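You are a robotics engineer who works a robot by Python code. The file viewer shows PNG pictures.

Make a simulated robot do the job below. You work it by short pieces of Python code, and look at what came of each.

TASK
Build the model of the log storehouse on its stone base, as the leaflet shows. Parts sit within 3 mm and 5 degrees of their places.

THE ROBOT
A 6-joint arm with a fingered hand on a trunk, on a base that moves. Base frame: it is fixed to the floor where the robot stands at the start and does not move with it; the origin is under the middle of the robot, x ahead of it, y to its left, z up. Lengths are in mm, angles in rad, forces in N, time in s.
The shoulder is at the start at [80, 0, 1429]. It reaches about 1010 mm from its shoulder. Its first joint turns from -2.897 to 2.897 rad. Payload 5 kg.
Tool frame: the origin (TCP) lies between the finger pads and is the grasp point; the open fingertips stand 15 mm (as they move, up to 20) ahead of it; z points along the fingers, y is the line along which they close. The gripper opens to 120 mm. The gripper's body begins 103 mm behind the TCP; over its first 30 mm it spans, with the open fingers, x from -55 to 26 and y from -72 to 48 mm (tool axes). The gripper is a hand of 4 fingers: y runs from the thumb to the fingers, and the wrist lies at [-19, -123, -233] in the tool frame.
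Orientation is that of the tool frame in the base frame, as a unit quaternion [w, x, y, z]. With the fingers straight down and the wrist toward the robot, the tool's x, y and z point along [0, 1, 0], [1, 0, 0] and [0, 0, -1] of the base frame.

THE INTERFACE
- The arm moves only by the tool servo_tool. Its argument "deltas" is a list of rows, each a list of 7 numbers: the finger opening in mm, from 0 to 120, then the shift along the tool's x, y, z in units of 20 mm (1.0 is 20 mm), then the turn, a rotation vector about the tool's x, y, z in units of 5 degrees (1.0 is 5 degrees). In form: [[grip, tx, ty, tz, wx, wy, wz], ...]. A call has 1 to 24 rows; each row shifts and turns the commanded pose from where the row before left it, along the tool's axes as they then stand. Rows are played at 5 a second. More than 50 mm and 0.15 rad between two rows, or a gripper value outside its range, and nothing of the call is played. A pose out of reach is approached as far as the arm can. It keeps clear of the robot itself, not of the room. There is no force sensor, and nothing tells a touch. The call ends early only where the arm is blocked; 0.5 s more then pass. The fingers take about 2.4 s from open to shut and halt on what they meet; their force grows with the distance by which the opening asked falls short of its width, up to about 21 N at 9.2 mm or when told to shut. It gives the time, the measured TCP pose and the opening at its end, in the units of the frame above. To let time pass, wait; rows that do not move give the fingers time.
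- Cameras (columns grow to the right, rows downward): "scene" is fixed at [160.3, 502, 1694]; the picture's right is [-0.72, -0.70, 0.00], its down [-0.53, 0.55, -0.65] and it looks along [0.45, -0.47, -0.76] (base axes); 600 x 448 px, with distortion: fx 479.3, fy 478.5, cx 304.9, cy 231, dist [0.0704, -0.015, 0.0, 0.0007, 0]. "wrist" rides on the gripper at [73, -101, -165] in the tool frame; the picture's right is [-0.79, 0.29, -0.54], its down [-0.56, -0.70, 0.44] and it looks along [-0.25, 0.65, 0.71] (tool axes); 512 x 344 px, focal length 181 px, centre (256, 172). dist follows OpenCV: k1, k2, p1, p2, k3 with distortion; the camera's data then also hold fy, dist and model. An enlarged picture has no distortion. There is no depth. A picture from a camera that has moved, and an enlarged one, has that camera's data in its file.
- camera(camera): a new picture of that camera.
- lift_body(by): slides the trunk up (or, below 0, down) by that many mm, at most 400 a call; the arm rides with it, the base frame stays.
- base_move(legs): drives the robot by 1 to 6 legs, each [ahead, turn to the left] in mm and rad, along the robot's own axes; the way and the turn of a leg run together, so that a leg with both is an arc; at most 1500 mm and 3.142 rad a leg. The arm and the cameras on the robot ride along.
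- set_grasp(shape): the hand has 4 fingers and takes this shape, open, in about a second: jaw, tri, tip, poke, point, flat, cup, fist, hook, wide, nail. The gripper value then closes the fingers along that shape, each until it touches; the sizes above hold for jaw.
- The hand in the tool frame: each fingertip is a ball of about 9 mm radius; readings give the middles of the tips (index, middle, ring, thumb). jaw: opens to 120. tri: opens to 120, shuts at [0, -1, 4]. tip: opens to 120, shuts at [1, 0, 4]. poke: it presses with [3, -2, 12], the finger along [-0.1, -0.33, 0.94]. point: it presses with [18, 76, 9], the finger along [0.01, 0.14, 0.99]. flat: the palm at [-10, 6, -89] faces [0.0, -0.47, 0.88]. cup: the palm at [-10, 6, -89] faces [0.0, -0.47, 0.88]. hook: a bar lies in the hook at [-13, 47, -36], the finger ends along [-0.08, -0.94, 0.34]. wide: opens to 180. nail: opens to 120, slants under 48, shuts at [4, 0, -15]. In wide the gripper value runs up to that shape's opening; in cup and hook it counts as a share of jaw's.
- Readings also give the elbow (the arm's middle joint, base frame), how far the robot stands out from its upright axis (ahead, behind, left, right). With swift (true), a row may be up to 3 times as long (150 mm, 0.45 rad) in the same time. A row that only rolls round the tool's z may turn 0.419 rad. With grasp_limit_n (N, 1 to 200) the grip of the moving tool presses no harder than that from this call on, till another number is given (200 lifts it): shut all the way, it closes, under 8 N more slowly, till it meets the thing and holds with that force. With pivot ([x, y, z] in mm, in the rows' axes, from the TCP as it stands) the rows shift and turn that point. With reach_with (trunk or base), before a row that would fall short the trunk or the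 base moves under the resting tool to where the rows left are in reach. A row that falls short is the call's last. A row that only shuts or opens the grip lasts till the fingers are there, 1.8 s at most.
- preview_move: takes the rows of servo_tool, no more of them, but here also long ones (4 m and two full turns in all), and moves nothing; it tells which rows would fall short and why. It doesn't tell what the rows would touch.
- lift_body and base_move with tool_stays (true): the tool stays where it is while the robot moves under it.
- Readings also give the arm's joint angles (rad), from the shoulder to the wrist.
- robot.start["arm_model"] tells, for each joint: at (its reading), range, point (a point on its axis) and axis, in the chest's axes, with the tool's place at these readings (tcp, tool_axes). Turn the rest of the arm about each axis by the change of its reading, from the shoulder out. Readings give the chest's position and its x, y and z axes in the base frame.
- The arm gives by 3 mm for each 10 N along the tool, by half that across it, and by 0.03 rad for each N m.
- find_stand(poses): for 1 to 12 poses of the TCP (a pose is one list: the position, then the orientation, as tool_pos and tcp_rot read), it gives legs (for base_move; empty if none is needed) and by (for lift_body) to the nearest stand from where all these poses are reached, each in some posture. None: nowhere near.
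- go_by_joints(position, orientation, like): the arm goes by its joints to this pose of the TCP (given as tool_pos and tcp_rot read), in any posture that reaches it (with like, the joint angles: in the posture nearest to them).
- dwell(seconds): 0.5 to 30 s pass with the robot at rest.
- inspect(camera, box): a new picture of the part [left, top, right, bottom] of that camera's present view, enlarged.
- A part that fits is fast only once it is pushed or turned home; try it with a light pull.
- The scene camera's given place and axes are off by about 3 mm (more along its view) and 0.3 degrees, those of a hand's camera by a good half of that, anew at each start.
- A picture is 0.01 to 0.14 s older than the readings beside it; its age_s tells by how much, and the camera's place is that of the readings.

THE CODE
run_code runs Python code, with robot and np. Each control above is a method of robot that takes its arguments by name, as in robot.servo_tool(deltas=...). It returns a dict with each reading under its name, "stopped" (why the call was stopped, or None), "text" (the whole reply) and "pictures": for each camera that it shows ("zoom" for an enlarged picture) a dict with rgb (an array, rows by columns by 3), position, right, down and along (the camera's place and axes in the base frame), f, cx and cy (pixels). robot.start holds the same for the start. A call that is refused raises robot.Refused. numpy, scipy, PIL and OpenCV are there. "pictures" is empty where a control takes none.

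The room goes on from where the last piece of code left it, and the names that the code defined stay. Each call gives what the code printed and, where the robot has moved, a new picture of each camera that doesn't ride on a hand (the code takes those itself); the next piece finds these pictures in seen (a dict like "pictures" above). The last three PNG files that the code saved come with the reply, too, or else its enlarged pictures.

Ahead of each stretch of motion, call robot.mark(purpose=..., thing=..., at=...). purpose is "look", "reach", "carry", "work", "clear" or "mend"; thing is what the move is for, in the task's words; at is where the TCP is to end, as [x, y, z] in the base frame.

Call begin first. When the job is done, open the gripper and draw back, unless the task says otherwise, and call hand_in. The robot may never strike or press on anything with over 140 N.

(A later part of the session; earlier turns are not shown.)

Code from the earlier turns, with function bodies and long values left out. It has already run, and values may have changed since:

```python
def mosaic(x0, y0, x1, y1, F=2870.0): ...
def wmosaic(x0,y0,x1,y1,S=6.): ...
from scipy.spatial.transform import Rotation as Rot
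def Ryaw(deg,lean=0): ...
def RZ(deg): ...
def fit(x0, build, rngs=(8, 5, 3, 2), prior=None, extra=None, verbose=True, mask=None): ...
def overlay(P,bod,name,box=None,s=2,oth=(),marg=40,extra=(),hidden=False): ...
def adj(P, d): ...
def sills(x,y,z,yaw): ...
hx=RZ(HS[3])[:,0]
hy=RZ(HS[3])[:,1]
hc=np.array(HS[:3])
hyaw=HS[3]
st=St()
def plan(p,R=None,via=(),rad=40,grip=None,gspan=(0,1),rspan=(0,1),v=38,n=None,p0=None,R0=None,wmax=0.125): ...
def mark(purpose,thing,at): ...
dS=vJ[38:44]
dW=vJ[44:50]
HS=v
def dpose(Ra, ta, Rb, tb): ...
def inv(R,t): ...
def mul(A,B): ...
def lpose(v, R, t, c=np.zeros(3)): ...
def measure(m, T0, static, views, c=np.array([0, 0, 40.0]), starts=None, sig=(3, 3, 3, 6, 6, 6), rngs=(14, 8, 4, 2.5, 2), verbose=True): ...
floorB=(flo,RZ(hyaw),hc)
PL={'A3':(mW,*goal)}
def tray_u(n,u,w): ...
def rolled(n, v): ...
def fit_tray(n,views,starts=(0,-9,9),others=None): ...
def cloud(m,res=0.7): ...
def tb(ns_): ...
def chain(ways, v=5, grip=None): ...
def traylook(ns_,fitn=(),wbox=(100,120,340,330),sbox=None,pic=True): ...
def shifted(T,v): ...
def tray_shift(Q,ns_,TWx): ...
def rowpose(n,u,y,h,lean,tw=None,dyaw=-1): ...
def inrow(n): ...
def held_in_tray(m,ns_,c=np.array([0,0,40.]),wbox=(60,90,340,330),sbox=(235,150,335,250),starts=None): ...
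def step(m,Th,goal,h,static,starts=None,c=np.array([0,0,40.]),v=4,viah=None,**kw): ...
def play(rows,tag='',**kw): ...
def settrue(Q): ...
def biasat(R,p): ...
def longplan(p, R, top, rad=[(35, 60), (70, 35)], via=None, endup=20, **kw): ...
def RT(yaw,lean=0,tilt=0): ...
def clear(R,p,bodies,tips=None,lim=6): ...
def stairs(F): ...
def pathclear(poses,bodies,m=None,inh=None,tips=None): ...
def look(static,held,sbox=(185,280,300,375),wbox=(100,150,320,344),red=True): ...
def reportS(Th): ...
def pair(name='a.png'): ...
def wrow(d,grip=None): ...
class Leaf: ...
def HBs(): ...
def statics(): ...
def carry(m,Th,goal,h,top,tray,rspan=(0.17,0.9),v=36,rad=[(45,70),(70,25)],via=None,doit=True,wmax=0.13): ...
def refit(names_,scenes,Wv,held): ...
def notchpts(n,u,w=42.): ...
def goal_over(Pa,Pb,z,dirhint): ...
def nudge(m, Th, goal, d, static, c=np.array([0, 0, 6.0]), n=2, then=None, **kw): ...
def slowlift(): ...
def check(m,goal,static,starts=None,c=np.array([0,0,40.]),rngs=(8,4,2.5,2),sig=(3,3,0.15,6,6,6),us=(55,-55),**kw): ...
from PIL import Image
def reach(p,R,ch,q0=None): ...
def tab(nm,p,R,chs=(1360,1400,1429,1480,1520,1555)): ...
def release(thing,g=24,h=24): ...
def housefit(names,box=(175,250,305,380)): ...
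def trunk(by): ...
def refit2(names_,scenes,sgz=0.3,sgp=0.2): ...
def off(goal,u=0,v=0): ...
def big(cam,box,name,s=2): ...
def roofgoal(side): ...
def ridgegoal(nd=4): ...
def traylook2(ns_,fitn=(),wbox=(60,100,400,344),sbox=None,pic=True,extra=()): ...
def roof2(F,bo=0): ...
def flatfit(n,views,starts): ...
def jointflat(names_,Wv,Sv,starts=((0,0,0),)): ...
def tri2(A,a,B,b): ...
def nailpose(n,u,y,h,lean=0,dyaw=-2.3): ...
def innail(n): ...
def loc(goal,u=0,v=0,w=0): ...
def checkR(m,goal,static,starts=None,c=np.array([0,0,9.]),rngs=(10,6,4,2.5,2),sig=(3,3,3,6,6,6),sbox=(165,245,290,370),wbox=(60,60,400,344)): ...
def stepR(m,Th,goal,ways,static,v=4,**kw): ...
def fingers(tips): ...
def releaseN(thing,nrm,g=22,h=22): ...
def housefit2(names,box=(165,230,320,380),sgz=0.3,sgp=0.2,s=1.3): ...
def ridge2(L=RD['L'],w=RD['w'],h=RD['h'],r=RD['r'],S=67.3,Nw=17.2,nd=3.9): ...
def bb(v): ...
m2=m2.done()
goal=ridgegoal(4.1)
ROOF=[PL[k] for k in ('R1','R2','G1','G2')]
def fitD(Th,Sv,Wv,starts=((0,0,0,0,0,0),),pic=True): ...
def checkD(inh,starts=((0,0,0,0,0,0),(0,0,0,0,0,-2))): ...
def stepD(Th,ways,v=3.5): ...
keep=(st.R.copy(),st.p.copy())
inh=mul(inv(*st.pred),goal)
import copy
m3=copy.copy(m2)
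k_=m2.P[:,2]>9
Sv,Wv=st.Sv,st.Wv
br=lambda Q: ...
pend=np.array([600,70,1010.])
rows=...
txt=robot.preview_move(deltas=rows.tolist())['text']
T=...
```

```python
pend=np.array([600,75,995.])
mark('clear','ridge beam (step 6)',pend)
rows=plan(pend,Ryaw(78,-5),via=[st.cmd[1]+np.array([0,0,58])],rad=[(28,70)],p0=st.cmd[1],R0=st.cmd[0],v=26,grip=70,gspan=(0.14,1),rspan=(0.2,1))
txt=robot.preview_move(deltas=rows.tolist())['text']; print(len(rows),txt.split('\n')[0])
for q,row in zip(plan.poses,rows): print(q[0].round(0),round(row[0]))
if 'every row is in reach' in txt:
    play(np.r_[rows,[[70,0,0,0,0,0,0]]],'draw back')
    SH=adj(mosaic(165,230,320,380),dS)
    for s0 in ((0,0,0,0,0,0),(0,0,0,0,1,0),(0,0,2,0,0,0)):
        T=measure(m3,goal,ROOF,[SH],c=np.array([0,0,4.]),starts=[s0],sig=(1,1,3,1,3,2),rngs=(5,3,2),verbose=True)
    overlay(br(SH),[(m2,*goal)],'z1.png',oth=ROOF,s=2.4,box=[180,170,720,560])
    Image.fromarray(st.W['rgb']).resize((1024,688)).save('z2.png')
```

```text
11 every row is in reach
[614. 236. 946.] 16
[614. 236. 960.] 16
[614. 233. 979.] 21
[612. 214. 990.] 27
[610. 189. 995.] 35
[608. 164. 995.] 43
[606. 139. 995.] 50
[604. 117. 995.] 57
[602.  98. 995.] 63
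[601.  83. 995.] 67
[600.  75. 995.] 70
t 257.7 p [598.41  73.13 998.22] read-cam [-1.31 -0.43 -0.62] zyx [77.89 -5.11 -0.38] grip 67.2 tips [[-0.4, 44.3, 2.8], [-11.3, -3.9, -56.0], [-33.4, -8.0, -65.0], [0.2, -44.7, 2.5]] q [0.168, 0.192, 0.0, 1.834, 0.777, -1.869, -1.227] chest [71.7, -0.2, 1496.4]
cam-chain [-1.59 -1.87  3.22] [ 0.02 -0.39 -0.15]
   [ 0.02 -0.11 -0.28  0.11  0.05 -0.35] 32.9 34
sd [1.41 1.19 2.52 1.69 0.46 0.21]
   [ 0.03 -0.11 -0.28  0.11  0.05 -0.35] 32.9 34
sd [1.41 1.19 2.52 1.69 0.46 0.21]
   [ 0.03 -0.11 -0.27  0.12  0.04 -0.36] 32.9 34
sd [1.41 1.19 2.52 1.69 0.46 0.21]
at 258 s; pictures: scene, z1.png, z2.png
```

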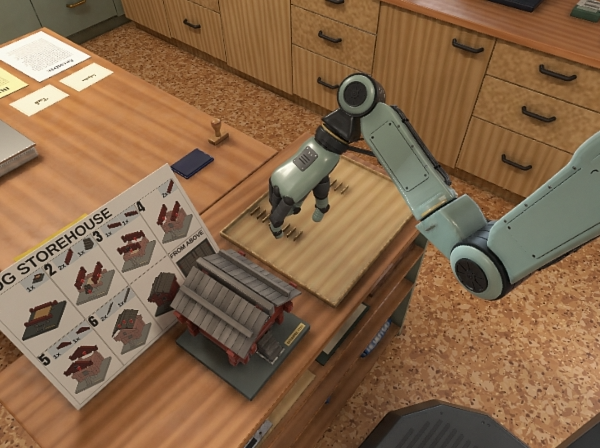

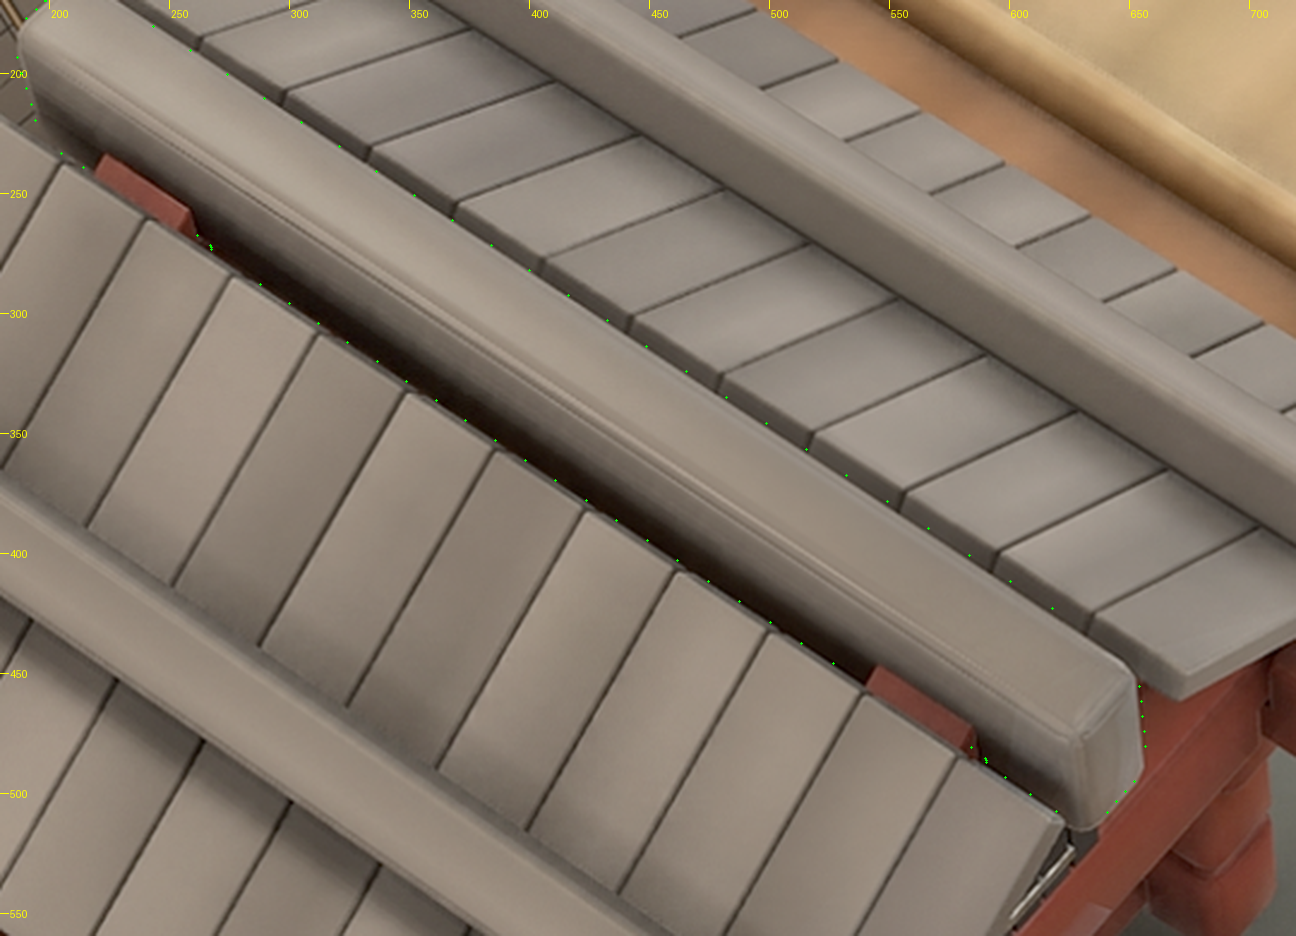

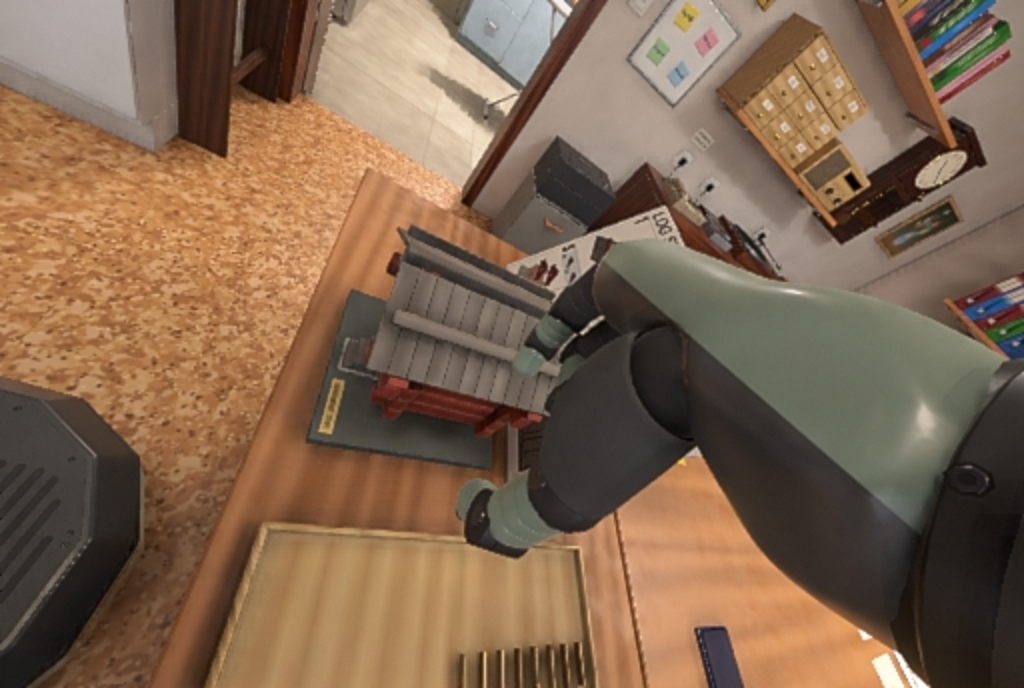

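```python
P=wmosaic(140,100,290,245); P['k']=1.2
PL['RD']=(m3,*goal)
names_=['RD','R1','R2','G1','G2','A2','B2']
ALL=[PL[k] for k in PL if k!='ST']+sills(*HS)
w=fit(dW,lambda w:[(adj(P,w),ALL,[])],rngs=(10,6,3,2),prior=lambda w:(w-dW)/np.array([2,2,2,4,4,4.]),verbose=False); print(w-dW); Wv=adj(P,w)
T0={n:PL[n] for n in names_}; others=sills(*HS)+[floorB]+[PL[k] for k in PL if k not in names_ and k!='ST']
bod=lambda v:[(T0[n][0],*lpose(v[6+6*i:12+6*i],*T0[n][1:],np.array([0,0,4.]))) for i,n in enumerate(names_)]
sg=np.r_[1,1,1,2,2,2,np.tile([1,1,1,1,1,1],len(names_))]
v=fit(np.zeros(6+6*len(names_)),lambda v:[(SH,bod(v),others),(adj(Wv,v[:6]),bod(v)+others[:2]+others[3:],[floorB])],rngs=(3,2),prior=lambda v:v/sg)
for n,b in zip(names_,bod(v)): PL[n]=b
nom={'A3':(0,55,0),'A1':(0,-55,0),'B1':(55,0,23.8),'B3':(-55,0,23.8),'A2':(0,55,47.6),'B2':(0,-55,47.6),'G2':(55,0,71.4),'G1':(-80,0,71.4),'R1':(-12.5,50.2,128.2),'R2':(-12.5,-50.2,128.2),'RD':(-12.5,0,137.7)}
for k,q in nom.items():
    b=PL[k]; d=b[2]-hc; print(k,(np.array([hx@d,hy@d,d[2]])-q).round(1),np.round(np.degrees(Rot.from_matrix(RZ(-hyaw)@b[1]).as_euler('ZYX')),1))
overlay(br(adj(Wv,v[:6])),[PL[k] for k in PL if k!='ST'],'z1.png',box=[0,0,P['rgb'].shape[1],P['rgb'].shape[0]],s=1.3)
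overlay(SH,[PL[k] for k in PL],'z2.png',box=[0,0,SH['rgb'].shape[1],SH['rgb'].shape[0]],s=1.3)
```

```text
tile (344, 512, 3) 1087.9 307.9 -94.2 204.66666666666669 187.66666666666666
[-1.35 -0.39  1.62  3.14  0.02 -0.84]
n 800 rms 0.35 per view 
A3 [0.4 0.1 0.1] [-179.7    0.3   -0.2]
A1 [ 0.7 -0.7 -0. ] [-180.     0.1    0.3]
B1 [-0.7  0.   0.4] [89.5  0.1 -0.3]
B3 [-1.  -0.5  0.1] [89.5  0.   0.3]
A2 [-0.4 -0.2  0.2] [-179.3    0.2   -0.2]
B2 [-1.9 -0.4 -0.2] [-179.8   -0.6   -0.8]
G2 [-0.9 -0.6  0.4] [89.6  0.1  0.2]
G1 [-0.8 -0.9  0. ] [89.9  0.1  0.1]
R1 [-0.9 -0.6  0.7] [-179.8    0.2   33.5]
R2 [-1.  -0.5  0.6] [-179.8    0.1  -33. ]
RD [-1.  -0.1  0.7] [179.9   0.3   0. ]
at 258 s; pictures: z1.png, z2.png
```

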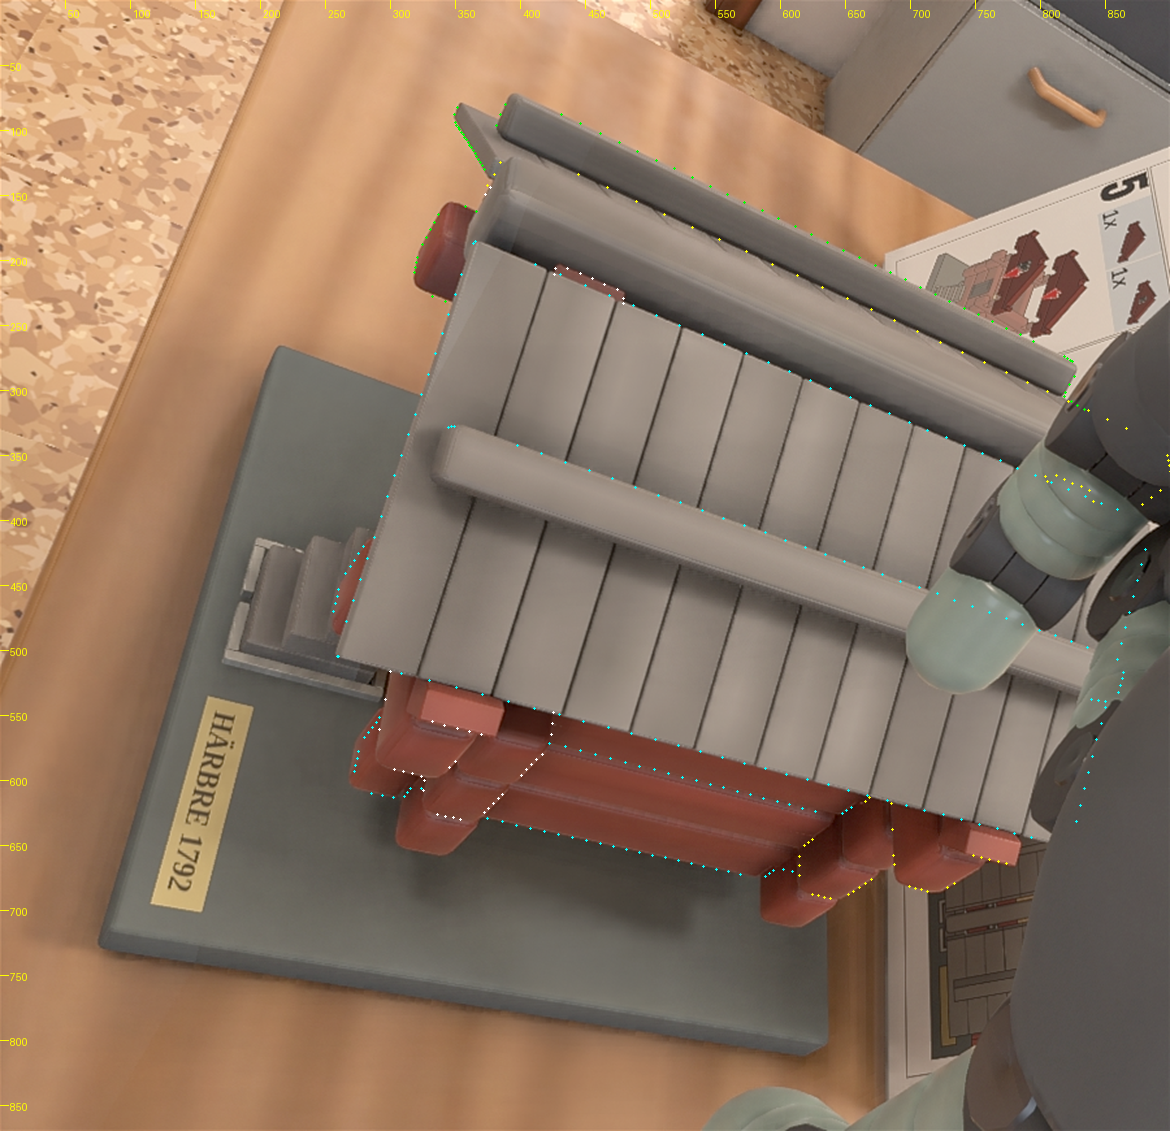

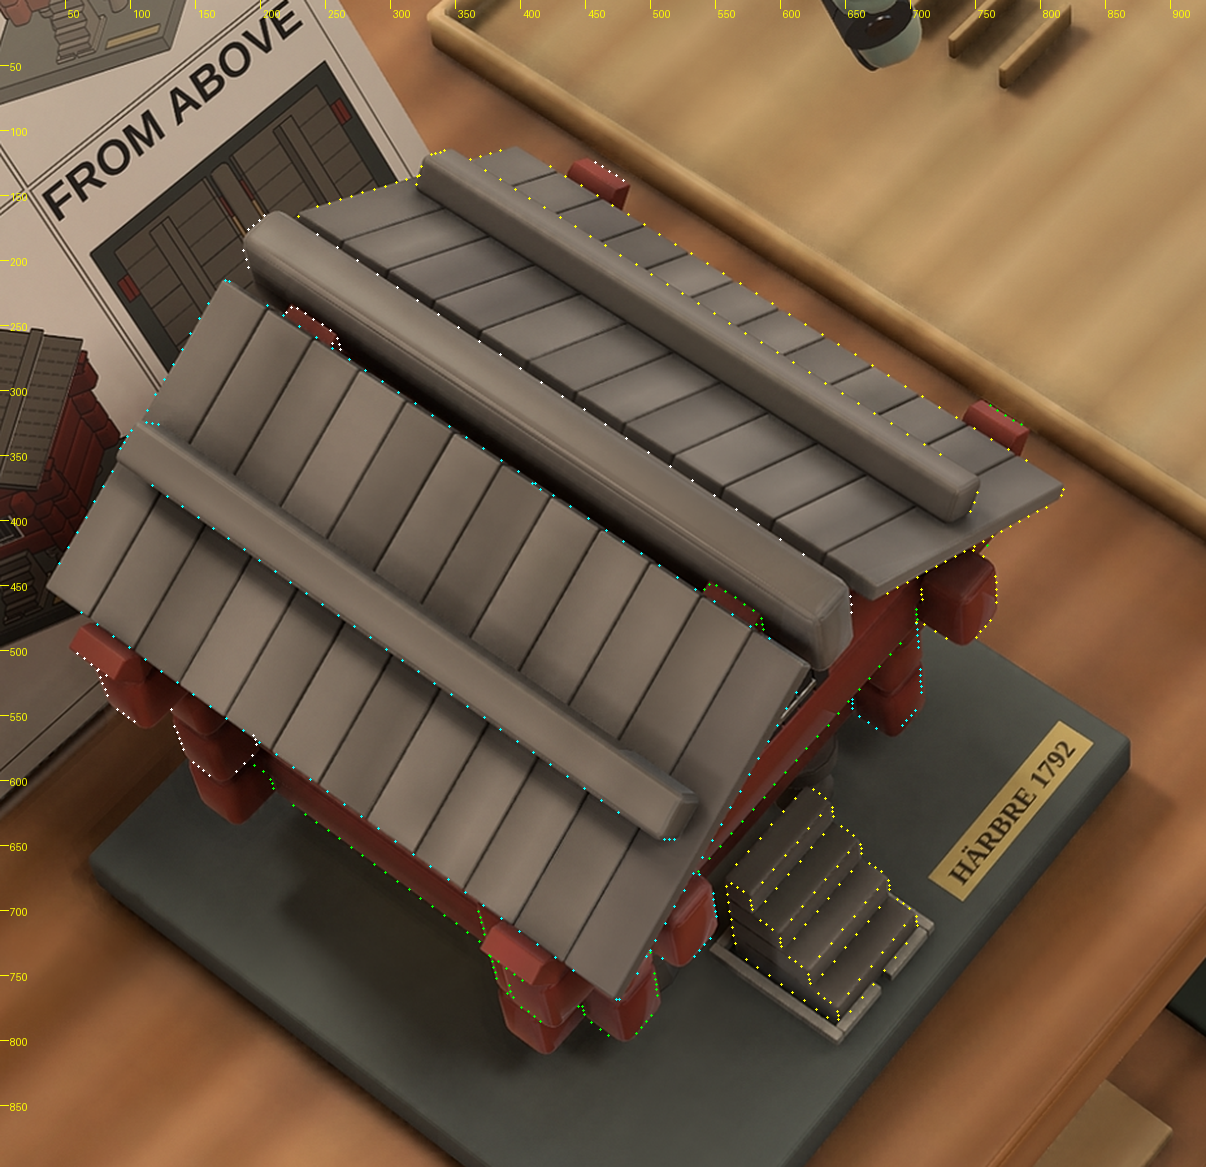

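Request:
hand_in()

```text
Handed in.
```

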